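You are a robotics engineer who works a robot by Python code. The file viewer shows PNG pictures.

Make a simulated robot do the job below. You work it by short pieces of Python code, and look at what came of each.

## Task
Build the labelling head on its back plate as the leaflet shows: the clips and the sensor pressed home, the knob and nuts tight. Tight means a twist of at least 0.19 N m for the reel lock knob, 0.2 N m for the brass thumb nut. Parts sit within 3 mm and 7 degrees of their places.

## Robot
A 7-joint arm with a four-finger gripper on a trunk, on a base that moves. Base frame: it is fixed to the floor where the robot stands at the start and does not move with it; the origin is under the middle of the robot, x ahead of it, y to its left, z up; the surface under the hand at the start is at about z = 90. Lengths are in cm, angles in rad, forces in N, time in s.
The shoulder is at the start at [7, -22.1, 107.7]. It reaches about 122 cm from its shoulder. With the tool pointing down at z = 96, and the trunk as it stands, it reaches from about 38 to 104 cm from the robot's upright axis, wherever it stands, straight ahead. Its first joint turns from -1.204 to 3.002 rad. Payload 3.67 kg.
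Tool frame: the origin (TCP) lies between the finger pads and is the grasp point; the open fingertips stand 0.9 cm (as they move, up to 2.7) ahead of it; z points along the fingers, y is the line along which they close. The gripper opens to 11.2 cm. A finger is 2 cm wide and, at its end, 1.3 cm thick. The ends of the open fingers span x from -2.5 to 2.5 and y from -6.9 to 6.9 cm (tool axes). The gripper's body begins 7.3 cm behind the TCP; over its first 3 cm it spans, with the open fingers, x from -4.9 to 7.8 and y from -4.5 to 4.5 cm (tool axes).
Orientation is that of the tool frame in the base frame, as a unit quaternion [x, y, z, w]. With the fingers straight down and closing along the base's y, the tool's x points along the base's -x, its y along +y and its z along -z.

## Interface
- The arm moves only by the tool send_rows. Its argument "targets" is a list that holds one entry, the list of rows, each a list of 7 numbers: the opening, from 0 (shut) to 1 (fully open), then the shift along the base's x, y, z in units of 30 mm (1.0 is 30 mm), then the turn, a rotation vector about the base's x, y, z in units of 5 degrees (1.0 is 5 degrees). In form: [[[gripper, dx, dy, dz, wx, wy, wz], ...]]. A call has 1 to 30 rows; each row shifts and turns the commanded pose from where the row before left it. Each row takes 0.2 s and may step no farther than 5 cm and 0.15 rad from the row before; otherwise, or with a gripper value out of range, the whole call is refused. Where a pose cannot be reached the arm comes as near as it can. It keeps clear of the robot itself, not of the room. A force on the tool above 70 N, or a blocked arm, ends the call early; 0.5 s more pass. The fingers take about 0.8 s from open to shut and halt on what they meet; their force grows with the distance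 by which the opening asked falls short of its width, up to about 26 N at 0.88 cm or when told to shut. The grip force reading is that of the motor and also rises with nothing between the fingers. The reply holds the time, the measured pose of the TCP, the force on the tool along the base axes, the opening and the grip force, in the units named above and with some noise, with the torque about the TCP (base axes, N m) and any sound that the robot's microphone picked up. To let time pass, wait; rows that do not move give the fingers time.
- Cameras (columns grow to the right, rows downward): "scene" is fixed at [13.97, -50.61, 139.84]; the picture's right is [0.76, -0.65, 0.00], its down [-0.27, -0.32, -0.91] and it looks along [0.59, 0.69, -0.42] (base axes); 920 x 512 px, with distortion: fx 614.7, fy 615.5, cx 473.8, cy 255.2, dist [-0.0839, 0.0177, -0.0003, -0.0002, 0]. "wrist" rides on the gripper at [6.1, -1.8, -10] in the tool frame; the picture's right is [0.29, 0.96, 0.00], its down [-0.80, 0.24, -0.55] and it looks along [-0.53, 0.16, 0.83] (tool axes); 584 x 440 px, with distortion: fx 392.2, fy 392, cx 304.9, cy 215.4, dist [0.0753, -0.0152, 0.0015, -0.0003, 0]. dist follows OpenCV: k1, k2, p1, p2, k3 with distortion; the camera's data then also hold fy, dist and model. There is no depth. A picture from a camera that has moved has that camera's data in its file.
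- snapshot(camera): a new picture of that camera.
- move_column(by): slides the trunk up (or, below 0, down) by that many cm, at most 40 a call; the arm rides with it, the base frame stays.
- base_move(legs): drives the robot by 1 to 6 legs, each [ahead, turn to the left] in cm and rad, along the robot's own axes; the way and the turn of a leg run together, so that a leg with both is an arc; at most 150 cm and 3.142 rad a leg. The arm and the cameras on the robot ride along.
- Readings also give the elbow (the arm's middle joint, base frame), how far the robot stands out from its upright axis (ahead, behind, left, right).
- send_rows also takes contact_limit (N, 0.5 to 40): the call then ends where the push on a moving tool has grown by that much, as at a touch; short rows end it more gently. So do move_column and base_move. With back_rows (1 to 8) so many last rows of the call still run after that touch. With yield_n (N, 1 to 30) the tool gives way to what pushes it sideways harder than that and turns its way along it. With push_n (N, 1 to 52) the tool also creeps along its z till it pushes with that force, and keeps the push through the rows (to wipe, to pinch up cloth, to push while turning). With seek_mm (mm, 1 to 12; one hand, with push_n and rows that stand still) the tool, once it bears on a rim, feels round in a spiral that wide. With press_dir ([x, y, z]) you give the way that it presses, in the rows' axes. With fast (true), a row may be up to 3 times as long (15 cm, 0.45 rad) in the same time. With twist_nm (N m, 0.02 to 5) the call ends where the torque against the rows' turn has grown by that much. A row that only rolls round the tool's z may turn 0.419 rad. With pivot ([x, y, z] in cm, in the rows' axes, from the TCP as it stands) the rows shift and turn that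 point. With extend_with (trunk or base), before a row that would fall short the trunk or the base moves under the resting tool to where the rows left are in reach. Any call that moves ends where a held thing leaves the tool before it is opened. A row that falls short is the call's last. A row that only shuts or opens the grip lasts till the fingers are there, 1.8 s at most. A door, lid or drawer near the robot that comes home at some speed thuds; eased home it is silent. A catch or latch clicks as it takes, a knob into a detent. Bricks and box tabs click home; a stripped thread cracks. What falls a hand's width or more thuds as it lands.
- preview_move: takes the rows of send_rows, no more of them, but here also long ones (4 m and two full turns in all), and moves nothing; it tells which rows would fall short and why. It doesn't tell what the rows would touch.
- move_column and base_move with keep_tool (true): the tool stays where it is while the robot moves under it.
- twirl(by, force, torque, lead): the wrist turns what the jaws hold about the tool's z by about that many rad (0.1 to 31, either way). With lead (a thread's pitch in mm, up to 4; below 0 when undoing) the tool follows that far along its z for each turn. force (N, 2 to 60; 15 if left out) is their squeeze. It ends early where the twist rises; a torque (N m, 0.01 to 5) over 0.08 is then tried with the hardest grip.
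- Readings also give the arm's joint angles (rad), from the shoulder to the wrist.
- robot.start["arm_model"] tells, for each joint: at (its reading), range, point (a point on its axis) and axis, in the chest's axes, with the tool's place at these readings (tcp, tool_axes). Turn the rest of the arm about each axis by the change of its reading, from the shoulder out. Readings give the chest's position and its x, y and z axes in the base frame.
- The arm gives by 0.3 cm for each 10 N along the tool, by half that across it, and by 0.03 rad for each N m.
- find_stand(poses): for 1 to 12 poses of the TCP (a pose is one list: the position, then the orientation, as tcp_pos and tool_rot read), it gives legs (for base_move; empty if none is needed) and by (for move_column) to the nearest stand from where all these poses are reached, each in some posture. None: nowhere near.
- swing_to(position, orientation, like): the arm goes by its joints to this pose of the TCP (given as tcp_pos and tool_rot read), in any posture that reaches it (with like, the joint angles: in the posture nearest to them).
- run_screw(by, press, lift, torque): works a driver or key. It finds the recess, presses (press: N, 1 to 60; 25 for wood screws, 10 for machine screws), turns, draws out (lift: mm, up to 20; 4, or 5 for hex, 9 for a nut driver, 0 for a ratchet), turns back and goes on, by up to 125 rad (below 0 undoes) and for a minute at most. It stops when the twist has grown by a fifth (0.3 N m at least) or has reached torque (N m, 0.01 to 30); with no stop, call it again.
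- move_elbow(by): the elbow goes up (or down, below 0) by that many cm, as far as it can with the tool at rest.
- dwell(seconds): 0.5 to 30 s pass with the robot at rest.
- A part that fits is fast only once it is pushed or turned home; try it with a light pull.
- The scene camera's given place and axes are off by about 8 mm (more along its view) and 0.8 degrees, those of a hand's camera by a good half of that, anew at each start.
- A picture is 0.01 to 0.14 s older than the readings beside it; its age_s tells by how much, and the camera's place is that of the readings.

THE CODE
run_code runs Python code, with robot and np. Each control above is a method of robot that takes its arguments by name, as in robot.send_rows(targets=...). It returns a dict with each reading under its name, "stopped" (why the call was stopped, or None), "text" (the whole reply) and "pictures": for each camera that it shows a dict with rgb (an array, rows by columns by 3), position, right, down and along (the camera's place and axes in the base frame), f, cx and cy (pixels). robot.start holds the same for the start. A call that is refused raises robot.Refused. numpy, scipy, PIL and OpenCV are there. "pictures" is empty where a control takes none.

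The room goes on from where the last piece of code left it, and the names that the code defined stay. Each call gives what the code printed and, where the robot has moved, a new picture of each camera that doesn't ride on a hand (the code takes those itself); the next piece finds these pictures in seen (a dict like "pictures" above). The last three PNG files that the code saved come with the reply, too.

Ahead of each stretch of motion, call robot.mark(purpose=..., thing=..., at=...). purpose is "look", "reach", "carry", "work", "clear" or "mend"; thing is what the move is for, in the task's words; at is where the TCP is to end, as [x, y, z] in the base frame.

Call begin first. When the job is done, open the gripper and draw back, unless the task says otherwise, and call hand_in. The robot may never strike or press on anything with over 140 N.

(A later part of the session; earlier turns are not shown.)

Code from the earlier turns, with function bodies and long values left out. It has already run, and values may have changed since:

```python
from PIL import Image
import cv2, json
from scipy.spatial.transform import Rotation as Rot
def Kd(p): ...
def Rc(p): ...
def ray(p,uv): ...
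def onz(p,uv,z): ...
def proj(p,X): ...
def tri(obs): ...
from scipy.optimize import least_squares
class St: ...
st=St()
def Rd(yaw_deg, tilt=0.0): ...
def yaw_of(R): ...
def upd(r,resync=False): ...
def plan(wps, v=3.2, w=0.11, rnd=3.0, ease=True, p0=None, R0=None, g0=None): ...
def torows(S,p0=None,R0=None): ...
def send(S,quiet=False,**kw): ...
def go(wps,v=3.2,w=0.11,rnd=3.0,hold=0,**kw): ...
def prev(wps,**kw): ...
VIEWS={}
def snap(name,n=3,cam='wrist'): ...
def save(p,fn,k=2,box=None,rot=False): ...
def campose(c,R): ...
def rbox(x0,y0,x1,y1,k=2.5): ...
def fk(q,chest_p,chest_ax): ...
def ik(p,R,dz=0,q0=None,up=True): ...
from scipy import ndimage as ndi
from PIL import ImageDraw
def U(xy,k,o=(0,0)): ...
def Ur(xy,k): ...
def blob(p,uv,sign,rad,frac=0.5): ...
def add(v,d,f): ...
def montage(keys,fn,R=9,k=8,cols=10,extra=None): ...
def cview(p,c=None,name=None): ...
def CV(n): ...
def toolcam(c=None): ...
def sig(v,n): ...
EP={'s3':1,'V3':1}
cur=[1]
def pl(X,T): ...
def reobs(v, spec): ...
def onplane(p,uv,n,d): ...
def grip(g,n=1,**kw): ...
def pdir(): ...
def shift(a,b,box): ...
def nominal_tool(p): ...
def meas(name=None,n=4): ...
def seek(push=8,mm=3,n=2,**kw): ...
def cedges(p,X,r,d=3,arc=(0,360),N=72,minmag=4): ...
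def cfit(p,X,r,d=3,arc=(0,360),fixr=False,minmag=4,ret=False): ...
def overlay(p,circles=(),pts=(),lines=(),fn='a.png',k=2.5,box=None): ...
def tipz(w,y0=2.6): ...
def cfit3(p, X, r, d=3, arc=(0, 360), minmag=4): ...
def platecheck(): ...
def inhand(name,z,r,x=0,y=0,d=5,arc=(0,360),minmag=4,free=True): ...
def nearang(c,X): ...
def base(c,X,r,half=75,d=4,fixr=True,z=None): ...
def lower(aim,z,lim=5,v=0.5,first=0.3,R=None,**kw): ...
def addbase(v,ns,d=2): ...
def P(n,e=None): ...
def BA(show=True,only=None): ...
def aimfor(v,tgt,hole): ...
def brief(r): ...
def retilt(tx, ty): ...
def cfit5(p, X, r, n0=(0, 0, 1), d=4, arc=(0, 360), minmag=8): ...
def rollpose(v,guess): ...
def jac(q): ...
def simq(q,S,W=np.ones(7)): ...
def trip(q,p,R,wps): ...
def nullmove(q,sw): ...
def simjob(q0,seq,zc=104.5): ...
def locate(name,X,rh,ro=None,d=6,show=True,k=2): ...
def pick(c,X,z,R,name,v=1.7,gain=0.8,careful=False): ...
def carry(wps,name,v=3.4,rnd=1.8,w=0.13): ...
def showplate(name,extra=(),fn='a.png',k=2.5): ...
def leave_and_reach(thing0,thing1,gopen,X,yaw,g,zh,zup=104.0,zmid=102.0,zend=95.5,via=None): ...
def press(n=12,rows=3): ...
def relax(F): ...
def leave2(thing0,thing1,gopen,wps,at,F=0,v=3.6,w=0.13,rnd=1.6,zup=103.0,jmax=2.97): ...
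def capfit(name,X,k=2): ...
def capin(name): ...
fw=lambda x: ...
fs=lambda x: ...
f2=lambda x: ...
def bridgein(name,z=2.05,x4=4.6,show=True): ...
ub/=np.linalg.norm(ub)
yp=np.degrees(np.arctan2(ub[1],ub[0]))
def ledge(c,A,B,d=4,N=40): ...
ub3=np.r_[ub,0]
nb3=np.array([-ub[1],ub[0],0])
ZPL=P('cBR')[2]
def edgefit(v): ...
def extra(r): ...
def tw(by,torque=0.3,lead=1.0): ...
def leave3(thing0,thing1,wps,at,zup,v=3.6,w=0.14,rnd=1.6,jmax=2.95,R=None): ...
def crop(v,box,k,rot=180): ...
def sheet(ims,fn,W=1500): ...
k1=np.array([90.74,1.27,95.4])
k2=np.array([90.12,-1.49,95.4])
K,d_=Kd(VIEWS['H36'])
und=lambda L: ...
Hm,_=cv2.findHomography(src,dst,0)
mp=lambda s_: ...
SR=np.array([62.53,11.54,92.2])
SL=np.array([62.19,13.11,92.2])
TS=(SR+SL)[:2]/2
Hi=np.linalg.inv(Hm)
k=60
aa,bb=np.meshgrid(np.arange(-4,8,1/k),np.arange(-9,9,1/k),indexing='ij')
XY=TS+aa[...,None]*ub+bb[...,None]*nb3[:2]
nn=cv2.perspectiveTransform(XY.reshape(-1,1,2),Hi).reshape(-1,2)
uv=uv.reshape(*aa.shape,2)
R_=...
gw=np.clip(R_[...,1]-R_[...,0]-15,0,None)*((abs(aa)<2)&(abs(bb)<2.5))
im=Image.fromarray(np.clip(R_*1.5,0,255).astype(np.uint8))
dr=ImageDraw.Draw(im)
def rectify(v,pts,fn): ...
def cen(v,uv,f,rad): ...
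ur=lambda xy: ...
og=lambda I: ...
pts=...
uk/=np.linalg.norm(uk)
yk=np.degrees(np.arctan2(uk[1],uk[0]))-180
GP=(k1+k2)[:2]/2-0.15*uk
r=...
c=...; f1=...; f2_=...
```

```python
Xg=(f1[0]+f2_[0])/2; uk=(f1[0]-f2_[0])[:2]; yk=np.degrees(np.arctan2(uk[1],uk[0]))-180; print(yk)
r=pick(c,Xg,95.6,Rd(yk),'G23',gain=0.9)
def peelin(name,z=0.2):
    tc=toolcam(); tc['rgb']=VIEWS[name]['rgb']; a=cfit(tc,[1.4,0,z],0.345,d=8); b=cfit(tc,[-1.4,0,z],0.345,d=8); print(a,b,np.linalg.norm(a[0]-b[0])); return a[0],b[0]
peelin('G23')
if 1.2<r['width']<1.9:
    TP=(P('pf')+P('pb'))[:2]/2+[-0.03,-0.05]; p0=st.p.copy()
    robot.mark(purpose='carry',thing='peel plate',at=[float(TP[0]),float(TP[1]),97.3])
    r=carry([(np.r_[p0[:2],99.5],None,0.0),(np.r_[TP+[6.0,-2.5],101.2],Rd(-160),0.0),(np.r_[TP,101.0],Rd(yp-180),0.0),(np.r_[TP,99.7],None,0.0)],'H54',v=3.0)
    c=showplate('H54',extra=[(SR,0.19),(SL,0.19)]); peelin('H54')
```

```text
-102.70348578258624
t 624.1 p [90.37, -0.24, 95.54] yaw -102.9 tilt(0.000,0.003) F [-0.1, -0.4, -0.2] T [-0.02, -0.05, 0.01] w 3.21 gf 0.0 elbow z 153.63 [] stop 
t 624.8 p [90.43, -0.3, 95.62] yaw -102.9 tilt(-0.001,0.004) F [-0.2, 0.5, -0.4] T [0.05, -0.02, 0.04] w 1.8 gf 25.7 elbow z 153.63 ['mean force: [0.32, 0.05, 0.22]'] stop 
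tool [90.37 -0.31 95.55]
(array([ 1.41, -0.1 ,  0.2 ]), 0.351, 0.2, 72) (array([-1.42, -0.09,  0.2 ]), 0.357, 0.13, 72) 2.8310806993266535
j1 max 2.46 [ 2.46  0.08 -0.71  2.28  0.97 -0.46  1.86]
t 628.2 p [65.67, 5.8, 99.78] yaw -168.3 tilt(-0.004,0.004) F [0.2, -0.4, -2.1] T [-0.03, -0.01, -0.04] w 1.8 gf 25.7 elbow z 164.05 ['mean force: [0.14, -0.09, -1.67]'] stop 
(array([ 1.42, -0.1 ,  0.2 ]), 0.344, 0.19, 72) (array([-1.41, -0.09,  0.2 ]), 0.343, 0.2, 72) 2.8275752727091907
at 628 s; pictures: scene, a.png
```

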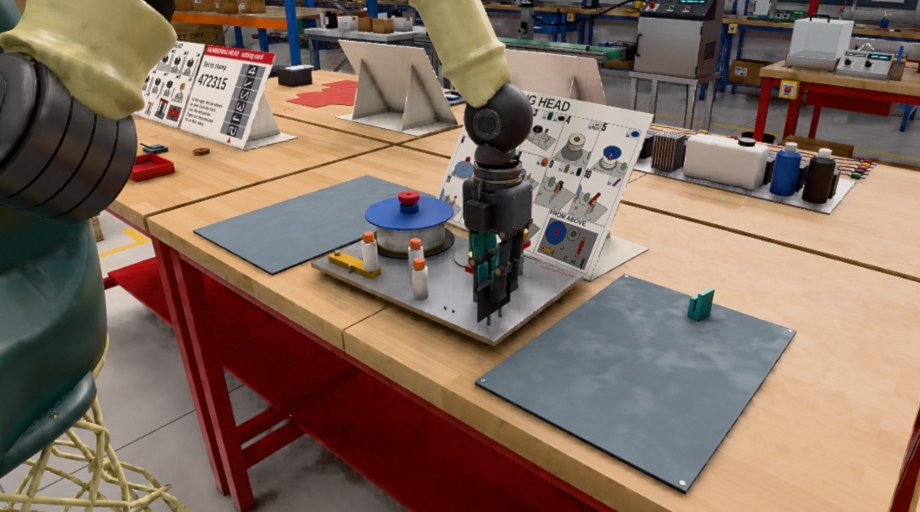

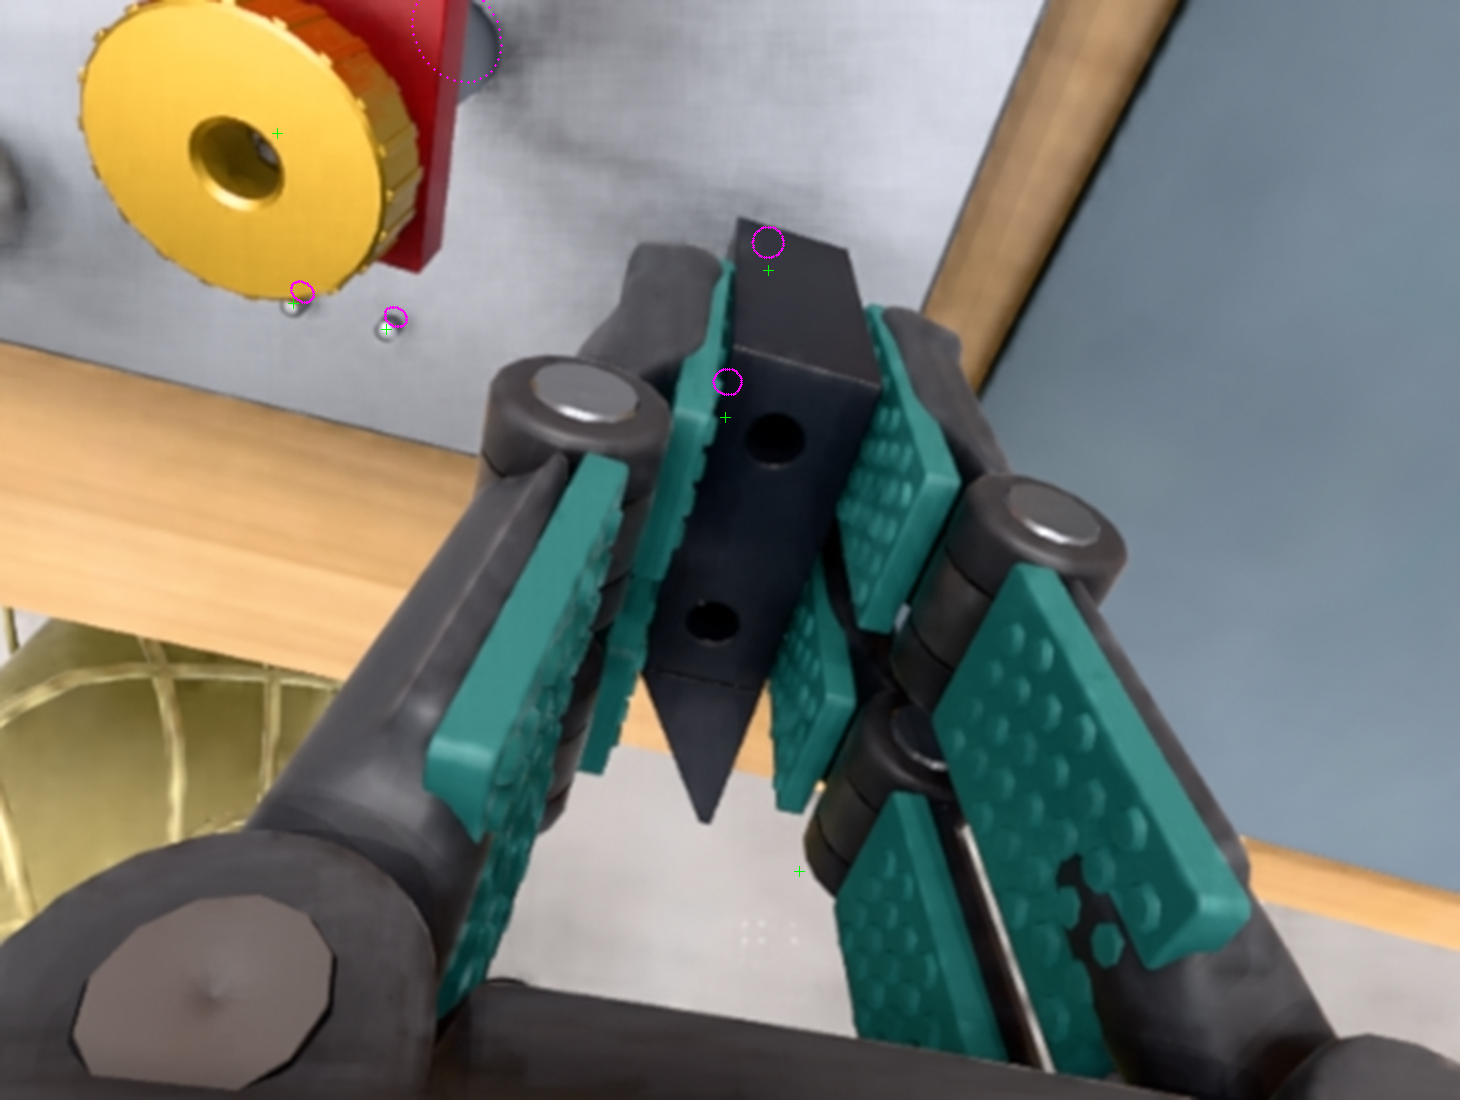

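```python
tc=toolcam(); tc['rgb']=VIEWS['H54']['rgb']; f25=lambda x:U(x,2.5)
for z in (0.1,0.2):
    print(z,[onz(tc,f25(u_),z) for u_ in ((733,345),(880,388))],[onz(tc,f25(u_),z+4.9) for u_ in ((738,218),(847,250))])
    E=ledge(tc,np.array([2.42,-0.7,z]),np.array([2.42,0.7,z]),d=3); Eb=ledge(tc,np.array([2.42,-0.7,z+4.9]),np.array([2.42,0.7,z+4.9]),d=4); print(' end top',np.median(onz(tc,E,z)[:,0]),'end bottom',np.median(onz(tc,Eb,z+4.9)[:,0]))
    E=ledge(tc,np.array([2.42,0.9,z+0.3]),np.array([2.42,0.9,z+4.6]),d=3); Q=np.array([onplane(tc,e,[1,0,0],2.42) for e in E]); print(' side',np.polyfit(Q[:,2],Q[:,1],1))
c=CV('H54')
def frontfit(c,b0,b1_):
    A=P('cFR'); E=ledge(c,A+b0*nb3,A+b1_*nb3,d=5); Q=onz(c,E,ZPL)-P('b1'); a=Q@ub3; b=Q@nb3
    s=least_squares(lambda x:x[0]+x[1]*b-a,[-7,0],loss='cauchy',f_scale=0.02); return round(s.x[0],3),round(np.degrees(s.x[1]),2),len(E)
def rightfit(c,a0,a1):
    A=P('cFR'); E=ledge(c,A+a0*ub3,A+a1*ub3,d=5); Q=onz(c,E,ZPL)-P('b1'); a=Q@ub3; b=Q@nb3
    s=least_squares(lambda x:x[0]+x[1]*a-b,[-8.6,0],loss='cauchy',f_scale=0.02); return round(s.x[0],3),round(np.degrees(s.x[1]),2),len(E)
print('front H29',frontfit(CV('H29'),8,24),'H28',frontfit(CV('H28'),8,24),'H44',frontfit(CV('H44'),3,9),'H54',frontfit(c,6.5,15))
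print('right H38',rightfit(CV('H38'),9,20),'H54',rightfit(c,5,10))
print('sr',cfit(c,SR,0.19,d=3,arc=(nearang(c,SR)-100,nearang(c,SR)+100),fixr=True),SR)
print('b1 foot',base(c,P('b1'),0.67,half=45,d=3,z=ZPL),P('b1'))
print('nut',cfit3(c,np.r_[P('b1')[:2],100.0],0.4,d=8),cfit(c,np.r_[P('b1')[:2],100.0],0.4,d=8))
```

```text
0.1 [array([ 2.44, -0.9 ,  0.1 ]), array([2.42, 0.81, 0.1 ])] [array([ 2.4 , -0.89,  5.  ]), array([2.41, 0.83, 5.  ])]
 end top 2.39448915914753 end bottom 2.420427214739983
 side [-0.05  1.06]
0.2 [array([ 2.4 , -0.89,  0.2 ]), array([2.38, 0.84, 0.2 ])] [array([ 2.37, -0.89,  5.1 ]), array([2.38, 0.85, 5.1 ])]
 end top 2.353808288169377 end bottom 2.3931363560173957
 side [-0.05  1.06]
front H29 (np.float64(-7.318), np.float64(0.0), 35) H28 (np.float64(-7.329), np.float64(-0.25), 40) H44 (np.float64(-7.349), np.float64(-0.05), 40) H54 (np.float64(-7.425), np.float64(-0.08), 40)
right H38 (np.float64(-8.602), np.float64(0.02), 38) H54 (np.float64(-8.602), np.float64(-0.08), 40)
sr (array([62.36, 11.55, 92.2 ]), 0.19, 0.05, 72) [62.53 11.54 92.2 ]
b1 foot (array([67.39, 11.98, 92.2 ]), 0.67, 0.14, 55) [67.51 12.   99.22]
nut (array([66.84, 12.43, 98.68]), 0.21, 72) (array([ 67.43,  12.  , 100.  ]), 0.351, 0.21, 72)
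at 628 s; pictures: none, as the robot has not moved
```

```python
c=CV('H54'); sh=np.array([-0.11,-0.02,0]); offs=[]
for n,x in (('pb',1.45),('pf',-1.35)):
    h=c['tp']+c['Rt']@np.array([x,-0.10,5.05]); d=P(n)+sh-h; offs.append(d[:2]); print(n,'along %.3f lat %.3f dz %.2f'%(d@ub3,d@nb3,d[2]))
o=np.mean(offs,0); print(o,c['tp'],st.p,yaw_of(Rot.from_matrix(c['Rt'])),yaw_of(st.R),c['Rt'][:,2])
if np.linalg.norm(o)<0.5:
    r=lower(st.p[:2]+0.9*o,96.8,lim=6,v=0.28,first=0.12)
    tp,Rt=meas('H55',4); print(tp); save(VIEWS['H55'],'a.png',k=2); peelin('H55')
```

```text
pb along -0.116 lat 0.016 dz -0.97
pf along -0.105 lat -0.016 dz -0.98
[-0.11 -0.02] [65.64  5.78 99.71] [65.63  5.86 99.7 ] -168.26872443287934 -168.03218894746064 [-0.  0. -1.]
t 629.7 p [65.61, 5.8, 98.94] yaw -168.3 tilt(-0.004,0.004) F [-0.6, -0.1, -1.1] T [-0.04, -0.01, 0.0] w 1.8 gf 25.6 elbow z 163.92 [] stop stopped in row 5: the force on the tool changed by as much as was asked; the commanded pose now lies on the ro
[65.6   5.78 98.89]
(array([ 1.42, -0.1 ,  0.2 ]), 0.344, 0.22, 72) (array([-1.41, -0.09,  0.2 ]), 0.344, 0.19, 72) 2.829636803632844
at 630 s; pictures: scene, a.png
```

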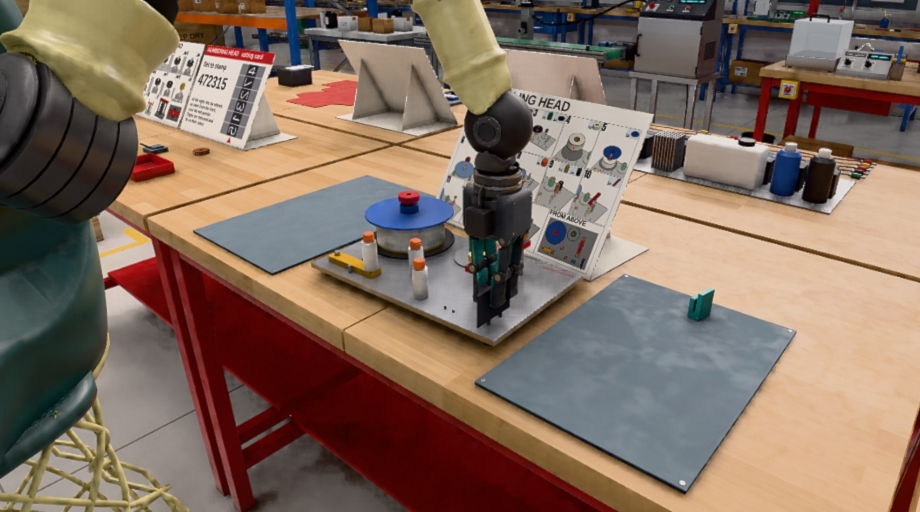

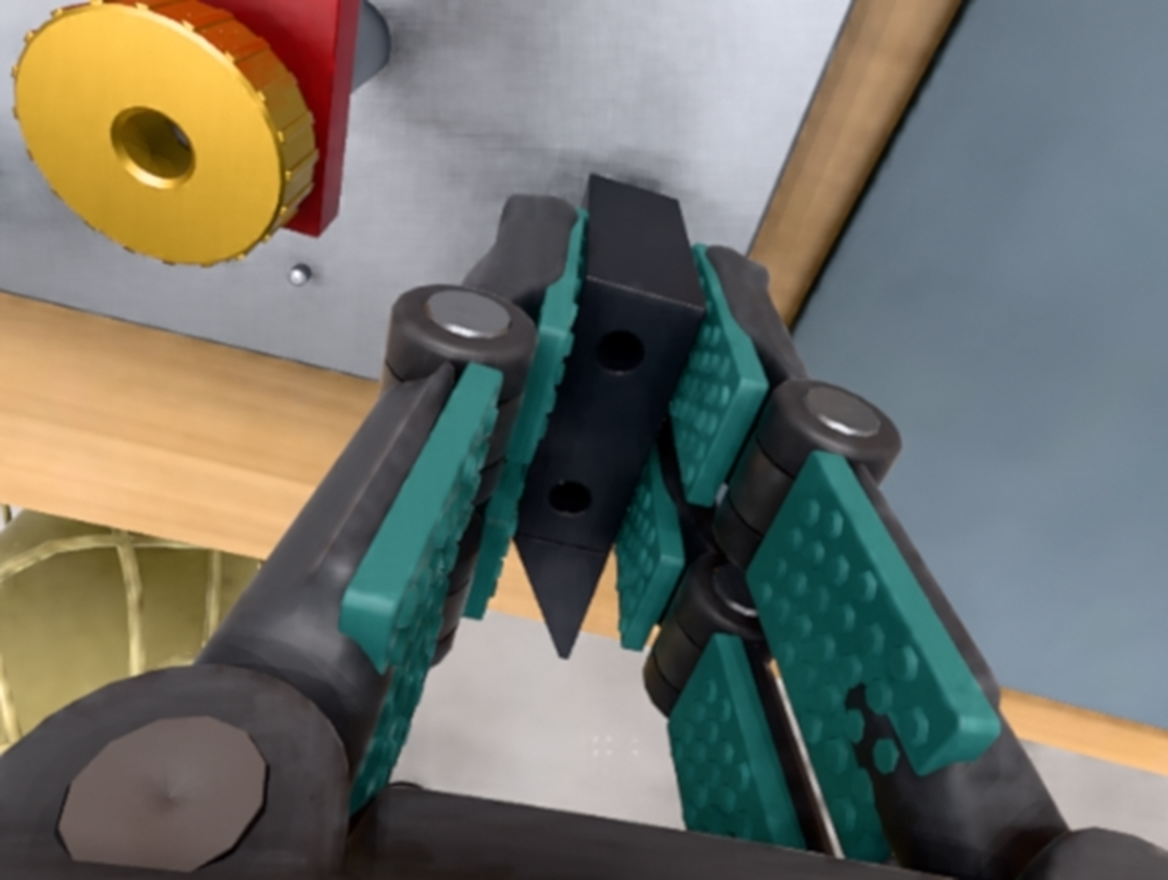

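```python
def feats(v):
    c=CV(v)
    print(v,'tool',c['tp'],'front',frontfit(c,6.5,15),'right',rightfit(c,5,10))
    a=cfit(c,SR,0.19,d=3,arc=(nearang(c,SR)-100,nearang(c,SR)+100),fixr=True); b=base(c,P('b1'),0.67,half=40,d=3,z=ZPL)
    n_=cfit(c,np.r_[P('b1')[:2],100.0],1.27,d=8); print(' sr',a[0]-SR,' b1 foot',b[0][:2]-P('b1')[:2],' nut',n_[0][:2]-P('b1')[:2],n_[1:])
    return c
c0=feats('H54'); c=feats('H55')
for n,x in (('pb',1.45),('pf',-1.35)):
    h=c['tp']+c['Rt']@np.array([x,-0.10,5.05]); d=P(n)+sh-h; print(n,'along %.3f lat %.3f dz %.2f'%(d@ub3,d@nb3,d[2]))
# pins relative to the post and to the edges, from the nearest earlier pictures
for v in ('H44','H45','H47','H27'):
    cc=CV(v); out=[]
    for n in ('pf','pb'):
        try:
            t=cfit(cc,P(n)-[0,0,0.08],0.27,d=3,arc=(nearang(cc,P(n))+90,nearang(cc,P(n))+270),fixr=True); b=base(cc,P(n),0.27,d=3,z=ZPL); out+=[n,np.round(t[0][:2]-P(n)[:2],2),np.round(b[0][:2]-P(n)[:2],2)]
        except Exception as e: pass
    try: print(v,out,frontfit(cc,1,9) if v!='H27' else frontfit(cc,8,24), rightfit(cc,0.5,6) if v=='H47' else '')
    except Exception as e: print(v,out)
q=snap('s15',8,'scene'); s=CV('s15'); overlay(s,[],[P('pf'),P('pb'),P('pf_b'),P('pb_b')],k=14,box=(460,270,530,340))
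```

```text
H54 tool [65.64  5.78 99.71] front (np.float64(-7.425), np.float64(-0.08), 40) right (np.float64(-8.602), np.float64(-0.08), 40)
 sr [-0.17  0.01  0.  ]  b1 foot [-0.11 -0.02]  nut [-0.11  0.  ] (1.3, 0.42, 65)
H55 tool [65.6   5.78 98.89] front (np.float64(-7.428), np.float64(-0.06), 40) right (np.float64(-8.639), np.float64(0.02), 40)
 sr [-0.17  0.02  0.  ]  b1 foot [-0.09 -0.01]  nut [-0.14  0.02] (1.308, 0.26, 69)
pb along -0.072 lat 0.010 dz -0.15
pf along -0.061 lat -0.022 dz -0.16
H44 ['pf', array([ 0.02, -0.04]), array([-0.02, -0.  ])] (np.float64(-7.349), np.float64(-0.05), 36) 
H45 ['pf', array([-0.09, -0.01]), array([-0.13,  0.02]), 'pb', array([-0.07, -0.05]), array([-0.11,  0.03])] (np.float64(-7.444), np.float64(-0.12), 36) 
H47 ['pf', array([-0.11, -0.03]), array([-0.1 , -0.05]), 'pb', array([-0.07, -0.03]), array([-0.07, -0.06])] (np.float64(-7.467), np.float64(-0.43), 39) (np.float64(-8.668), np.float64(0.15), 40)
H27 ['pf', array([ 0.01, -0.03]), array([ 0., -0.]), 'pb', array([ 0.05, -0.04]), array([ 0.01, -0.03])] (np.float64(-7.317), np.float64(-0.21), 34)
at 630 s; pictures: a.png
```

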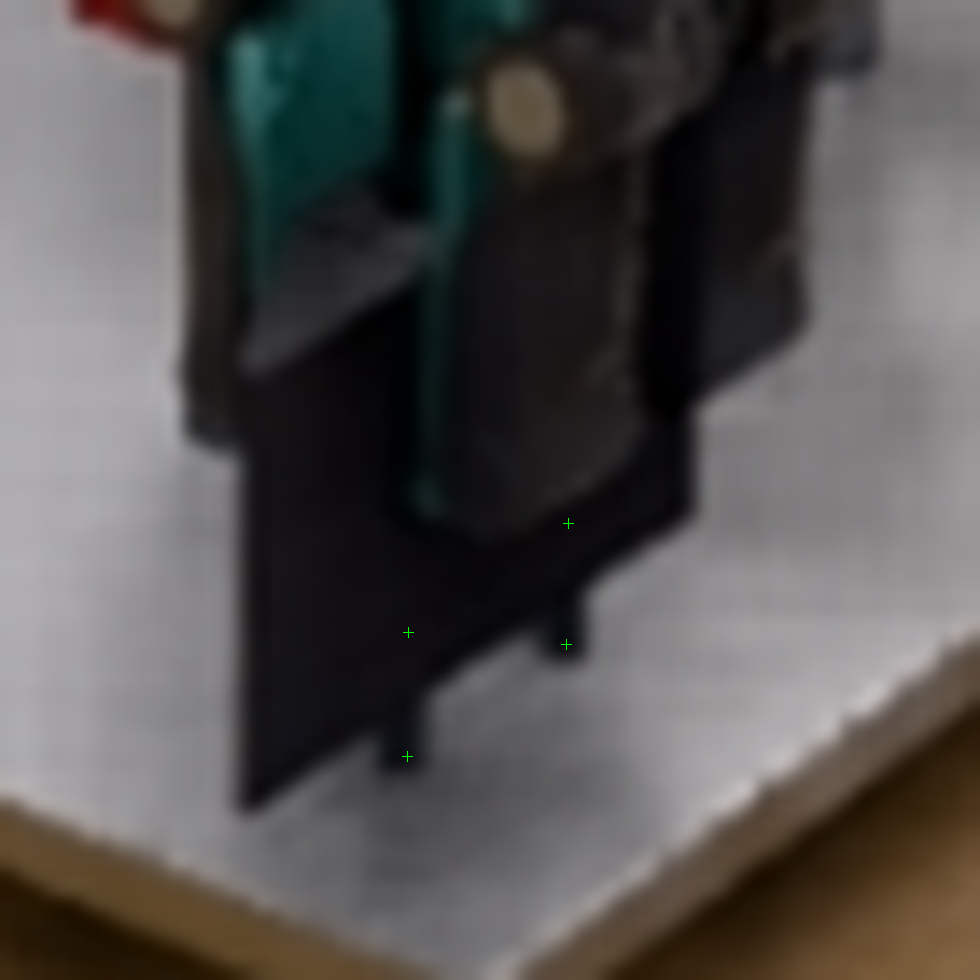

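```python
aim=st.p[:2]-0.13*ub
S=[(np.r_[aim,st.p[2]+0.05],st.R,0.0)]; send(S,quiet=True)
r=lower(aim,96.8,lim=7,v=0.25,first=0.1)
tp,Rt=meas('H56',4); print(tp); save(VIEWS['H56'],'a.png',k=2); peelin('H56'); feats('H56');
```

```text
t 632.6 p [65.4, 5.77, 97.46] yaw -168.2 tilt(-0.000,0.002) F [2.3, -1.0, -1.6] T [-0.05, -0.07, 0.02] w 1.8 gf 25.6 elbow z 163.07 [] stop stopped in row 9: the force on the tool changed by as much as was asked; the commanded pose now lies on the ro
[65.44  5.79 97.38]
(array([ 1.41, -0.1 ,  0.2 ]), 0.348, 0.25, 72) (array([-1.41, -0.09,  0.2 ]), 0.342, 0.2, 72) 2.8249124875309177
H56 tool [65.44  5.79 97.38] front (np.float64(-7.511), np.float64(-0.03), 36) right (np.float64(-8.618), np.float64(-0.16), 40)
 sr [0.04 0.19 0.  ]  b1 foot [-0.18 -0.02]  nut [-0.2   0.04] (1.31, 0.34, 45)
at 633 s; pictures: scene, a.png
```

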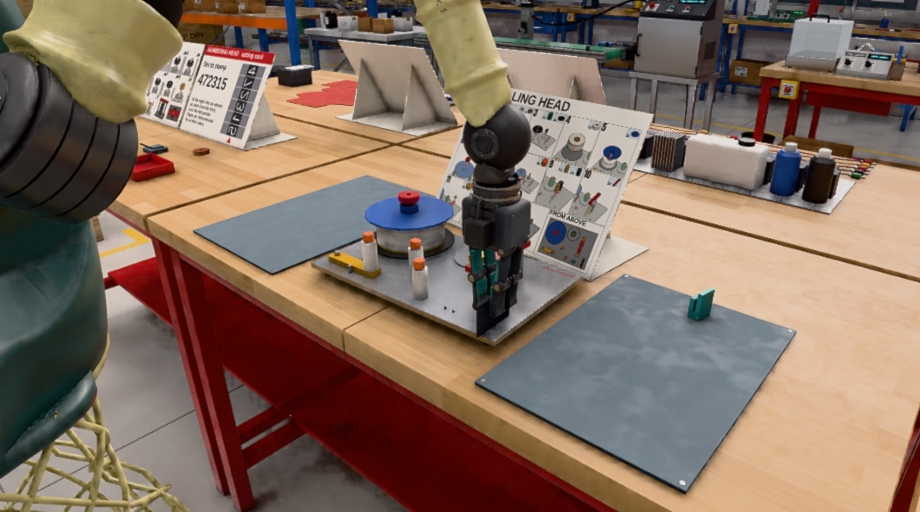

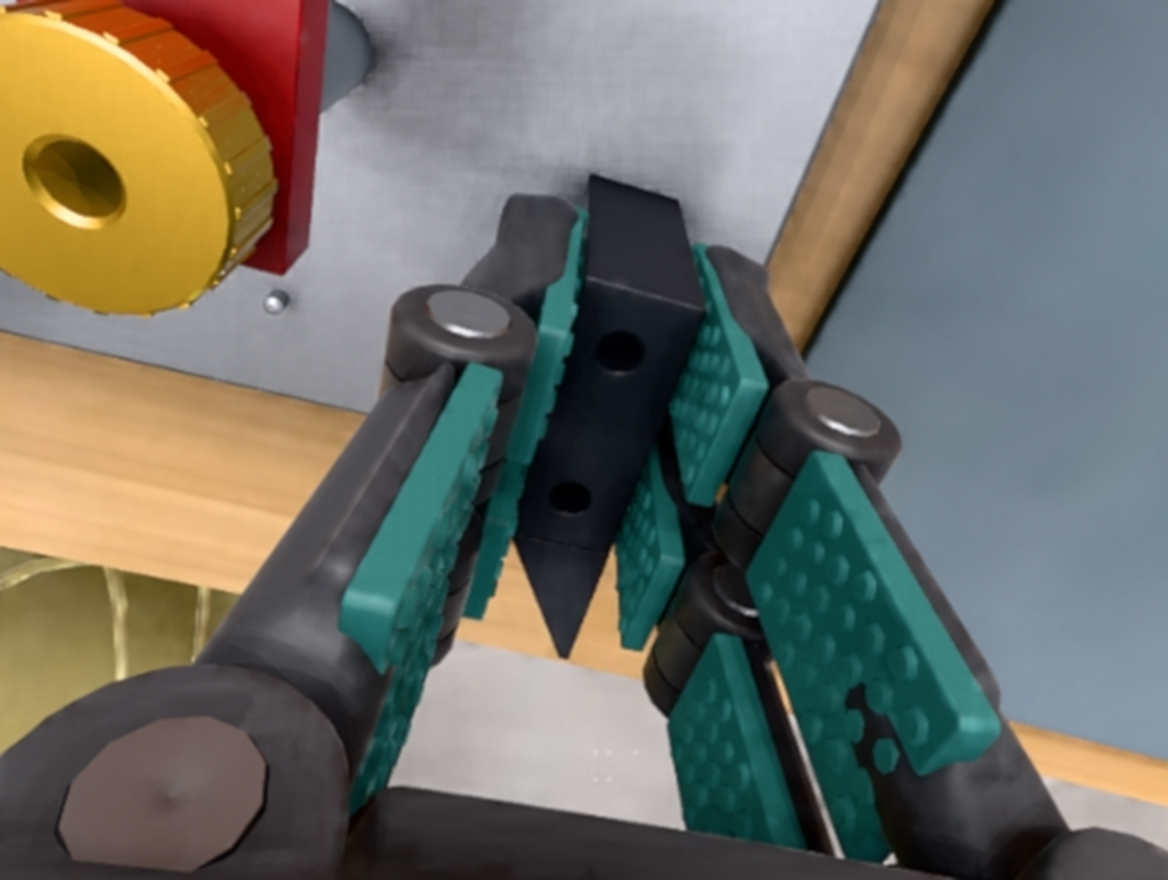

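```python
GS=np.array([92.35,-11.4])
r=leave2('peel plate','sensor',0.245,[(np.array([72.0,0.0,101.8]),Rd(-152),0.30),(np.r_[GS+[-2.0,0.8],100.6],Rd(-93),0.42),(np.r_[GS,99.8],None,0.42),(np.r_[GS,98.8],None,0.42)],np.r_[GS,94.4],F=0,zup=101.8)
if r:
    p=snap('V29',6); EP['V29']=cur[0]; c=CV('V29'); print(c['tp'],st.p,st.last['joint angles']); q=platecheck()
    save(p,'a.png',k=6,box=(220,50,400,230)); save(q,'b.png',k=10,box=(440,260,540,350))
```

```text
j1 max 2.47 [ 2.29  0.49 -0.68  1.48  0.34 -0.77  1.05]
t 633.2 p [65.39, 5.78, 97.47] yaw -168.2 tilt(-0.000,0.002) F [0.8, 0.5, -1.1] T [0.02, 0.0, -0.01] w 2.79 gf 0.1 elbow z 163.07 ['mean force: [0.35, -0.34, -0.39]'] stop 
t 636.9 p [92.46, -11.36, 98.82] yaw -93.1 tilt(0.000,0.000) F [0.8, -0.5, 0.0] T [0.02, -0.02, 0.02] w 4.65 gf 0.1 elbow z 152.96 ['mean force: [0.41, 0.0, -0.03]'] stop 
[ 92.45 -11.39  98.66] [ 92.35 -11.4   98.8 ] [2.29, 0.492, -0.684, 1.473, 0.344, -0.766, 1.049]
plate {'cFR': array([1.91, 1.77], dtype=float32), 'pins': array([ 5.12, -0.63], dtype=float32), 'cFL': array([-0.09,  0.15], dtype=float32), 'cBR': array([-0.1 ,  0.12], dtype=float32)}
at 637 s; pictures: scene, a.png, b.png
```

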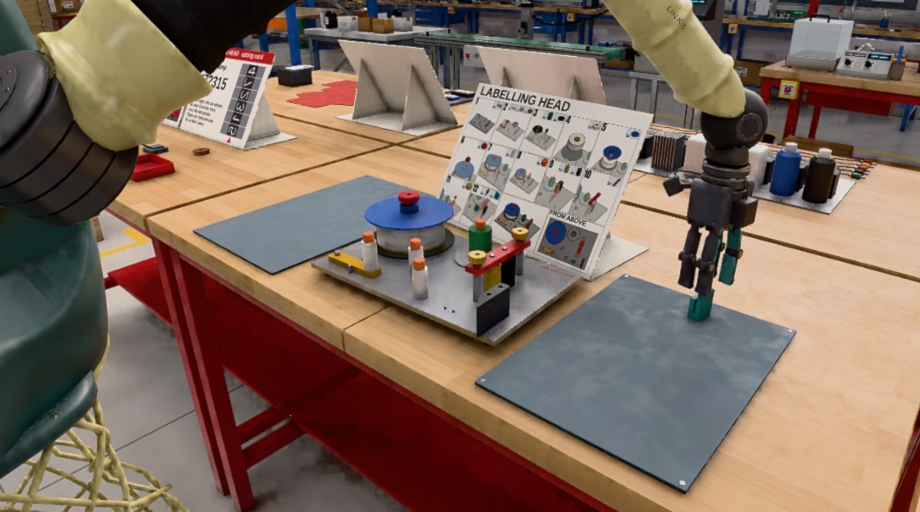

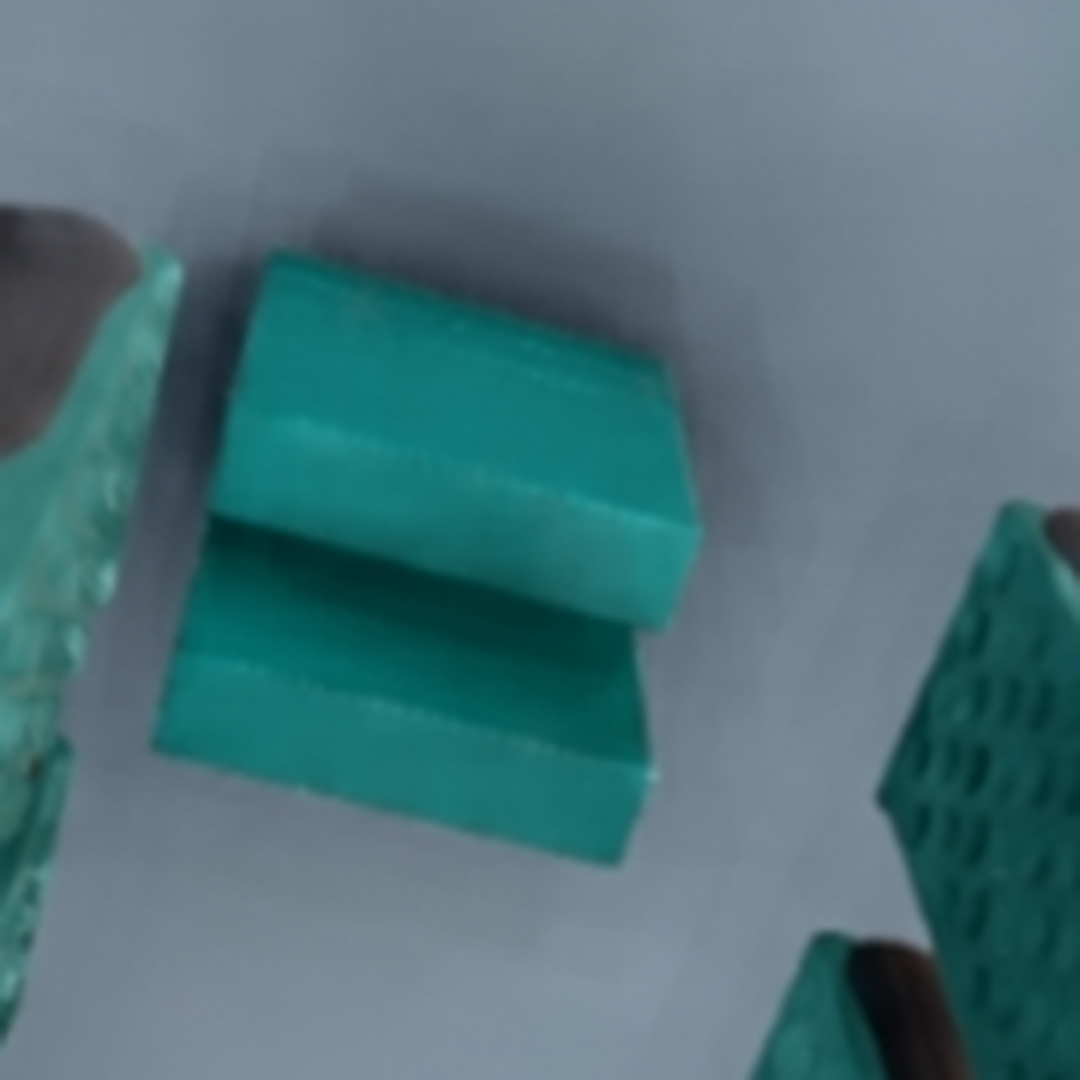

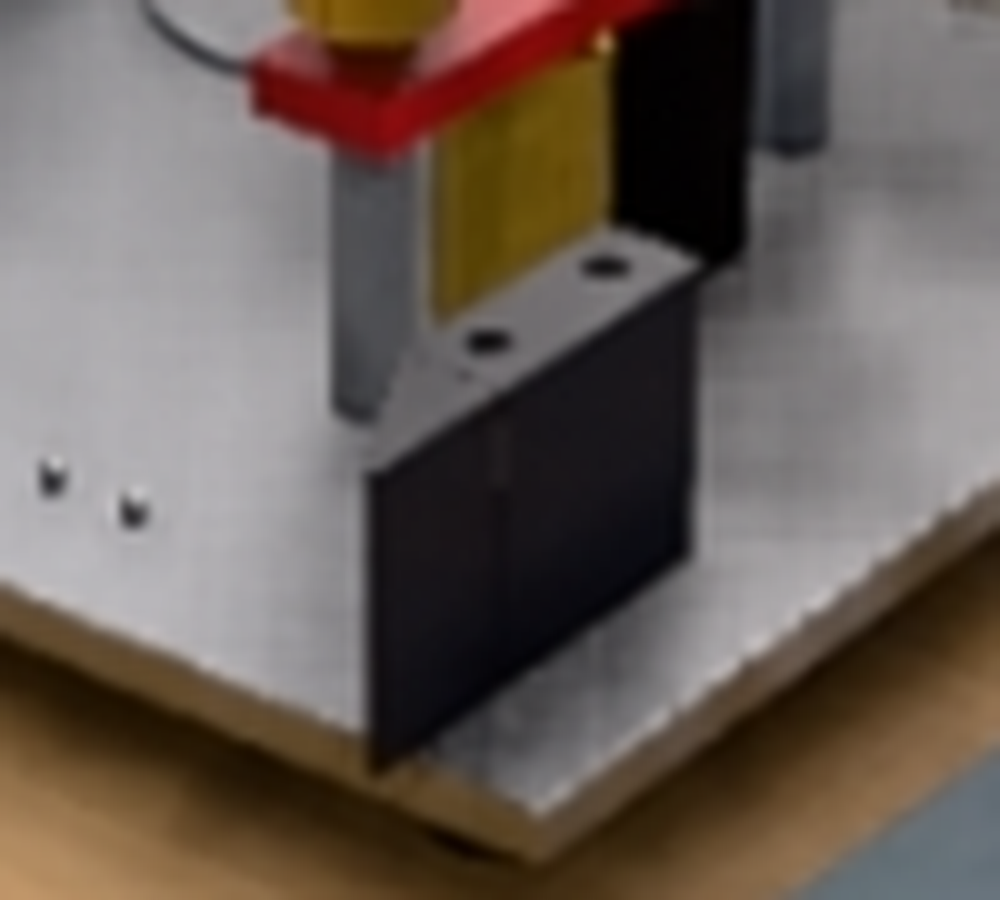

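```python
c=CV('V29'); f6=lambda x:U(x,6,(220,50))
# local: a toward the short leg (tool +x), b along the length (tool +y), h up
CO=[((1,-1,0),(275,248)),((1,1,0),(667,360)),((1,1,'s'),(700,528)),((.2,-1,'s'),(212,515)),((.2,1,'s'),(665,632)),((-.2,1,'t'),(655,772)),((-1,-1,'t'),(150,750)),((-1,1,'t'),(620,868))]
def smodel(x,z0=90.5):
    R=Rd(x[2]).as_matrix(); return np.array([np.r_[x[:2],z0]+R[:,0]*a*x[6]+R[:,1]*b*x[5]+[0,0,{0:0,'s':x[3],'t':x[4]}[h]] for (a,b,h),_ in CO])
uv=np.array([f6(u_) for _,u_ in CO])
s_=least_squares(lambda x:np.r_[(proj(c,smodel(x))-uv).ravel(),(x[6]-1)/0.02,(x[3]-3.1)/0.15,(x[4]-4.35)/0.15],[92.4,-11.4,-93,3.1,4.3,1.6,1.0]); print(s_.x,np.round(s_.fun,1)); XS=s_.x
```

```text
[ 92.13 -11.41 -92.69   3.22   4.45   1.59   1.  ] [-0.3  0.2  0.5  0.7  0.1 -0.1 -0.3 -0.6 -0.3  0.1  0.1 -0.7  0.6  0.4 -0.3  0.1  0.1  0.8  0.7]
at 637 s; pictures: none, as the robot has not moved
```

```python
r=pick(c,np.r_[XS[:2],94.0],94.25,Rd(XS[2]),'G24',gain=0.9)
tc=toolcam(); tc['rgb']=VIEWS['G24']['rgb']; save(VIEWS['G24'],'a.png',k=6,box=(220,100,400,280))
```

```text
t 638.1 p [92.08, -11.6, 94.14] yaw -92.8 tilt(-0.001,0.001) F [-0.3, 0.6, 0.1] T [0.02, 0.0, 0.0] w 4.65 gf 0.0 elbow z 150.53 [] stop 
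t 638.8 p [92.04, -11.57, 94.14] yaw -92.8 tilt(-0.004,0.002) F [-0.1, -0.9, -1.0] T [0.0, 0.04, 0.01] w 3.21 gf 26.0 elbow z 150.35 ['mean force: [0.17, -0.05, -0.12]'] stop 
tool [ 92.05 -11.5   94.21]
at 639 s; pictures: scene, a.png
```

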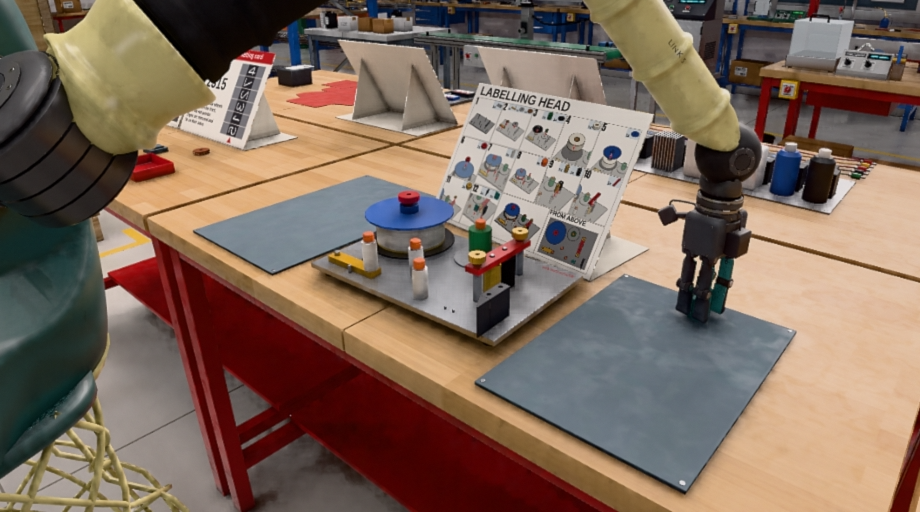

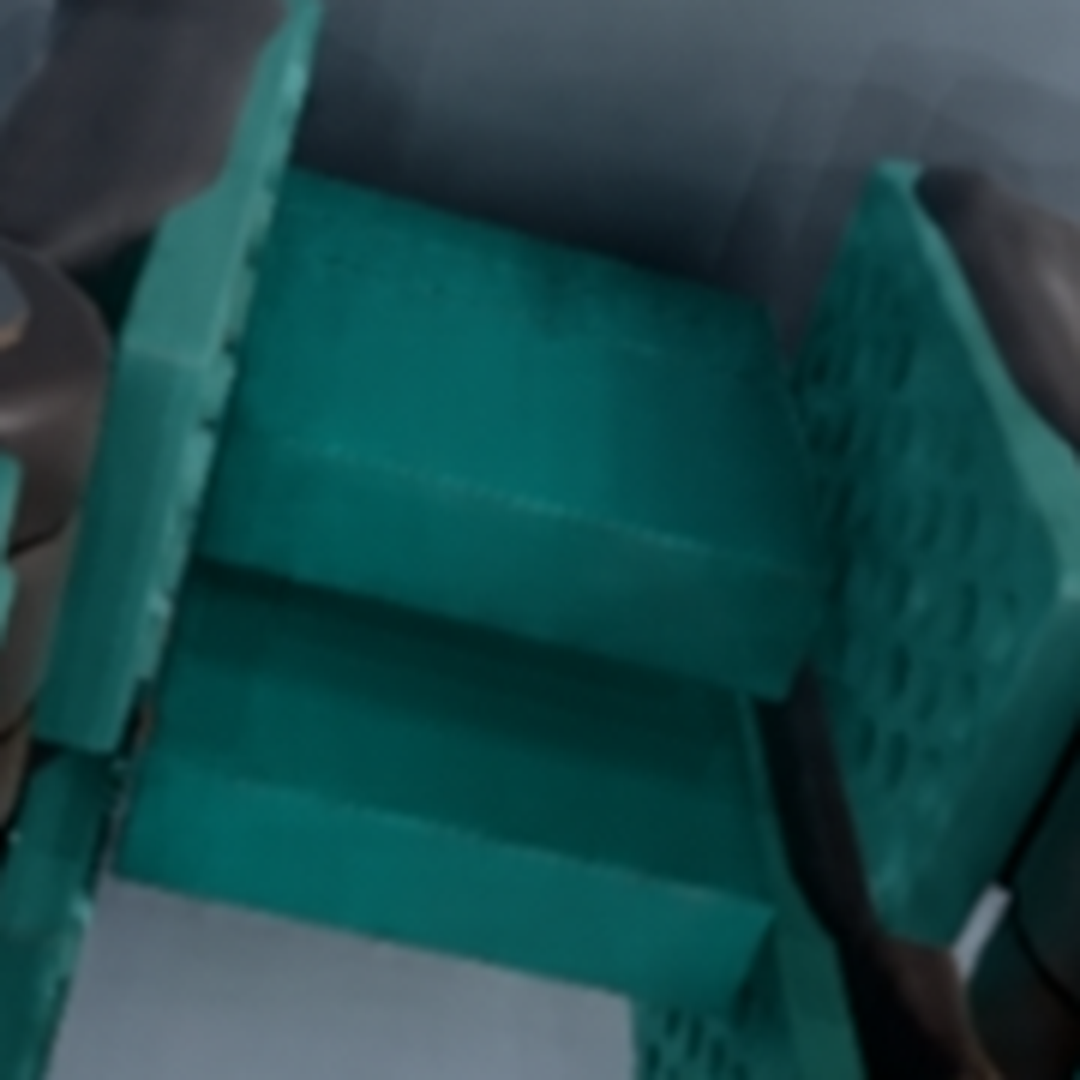

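```python
TSc=TS-0.19*nb3[:2]-0.15*ub; p0=st.p.copy(); print(TSc)
robot.mark(purpose='carry',thing='sensor',at=[float(TSc[0]),float(TSc[1]),95.9])
r=carry([(np.r_[p0[:2],98.0],None,0.0),(np.array([67.0,3.5,103.2]),Rd(-158),0.0),(np.r_[TSc-0.3*ub,103.6],Rd(yp-180),0.0),(np.r_[TSc-0.1*ub,100.0],None,0.0),(np.r_[TSc,97.6],None,0.0)],'H57',v=3.0,rnd=1.5)
c=showplate('H57',extra=[(SR,0.19),(SL,0.19)]); save(VIEWS['H57'],'b.png',k=6,box=(220,100,400,280))
```

```text
[62.25 12.11]
j1 max 2.52 [ 2.47  0.05 -0.57  2.37  1.09 -0.35  1.84]
t 642.9 p [62.34, 12.14, 97.57] yaw -168.3 tilt(0.002,0.002) F [-0.2, -0.2, 0.1] T [0.05, -0.01, 0.0] w 3.21 gf 25.6 elbow z 164.56 ['mean force: [-0.11, -0.15, -0.99]'] stop
at 643 s; pictures: scene, a.png, b.png
```

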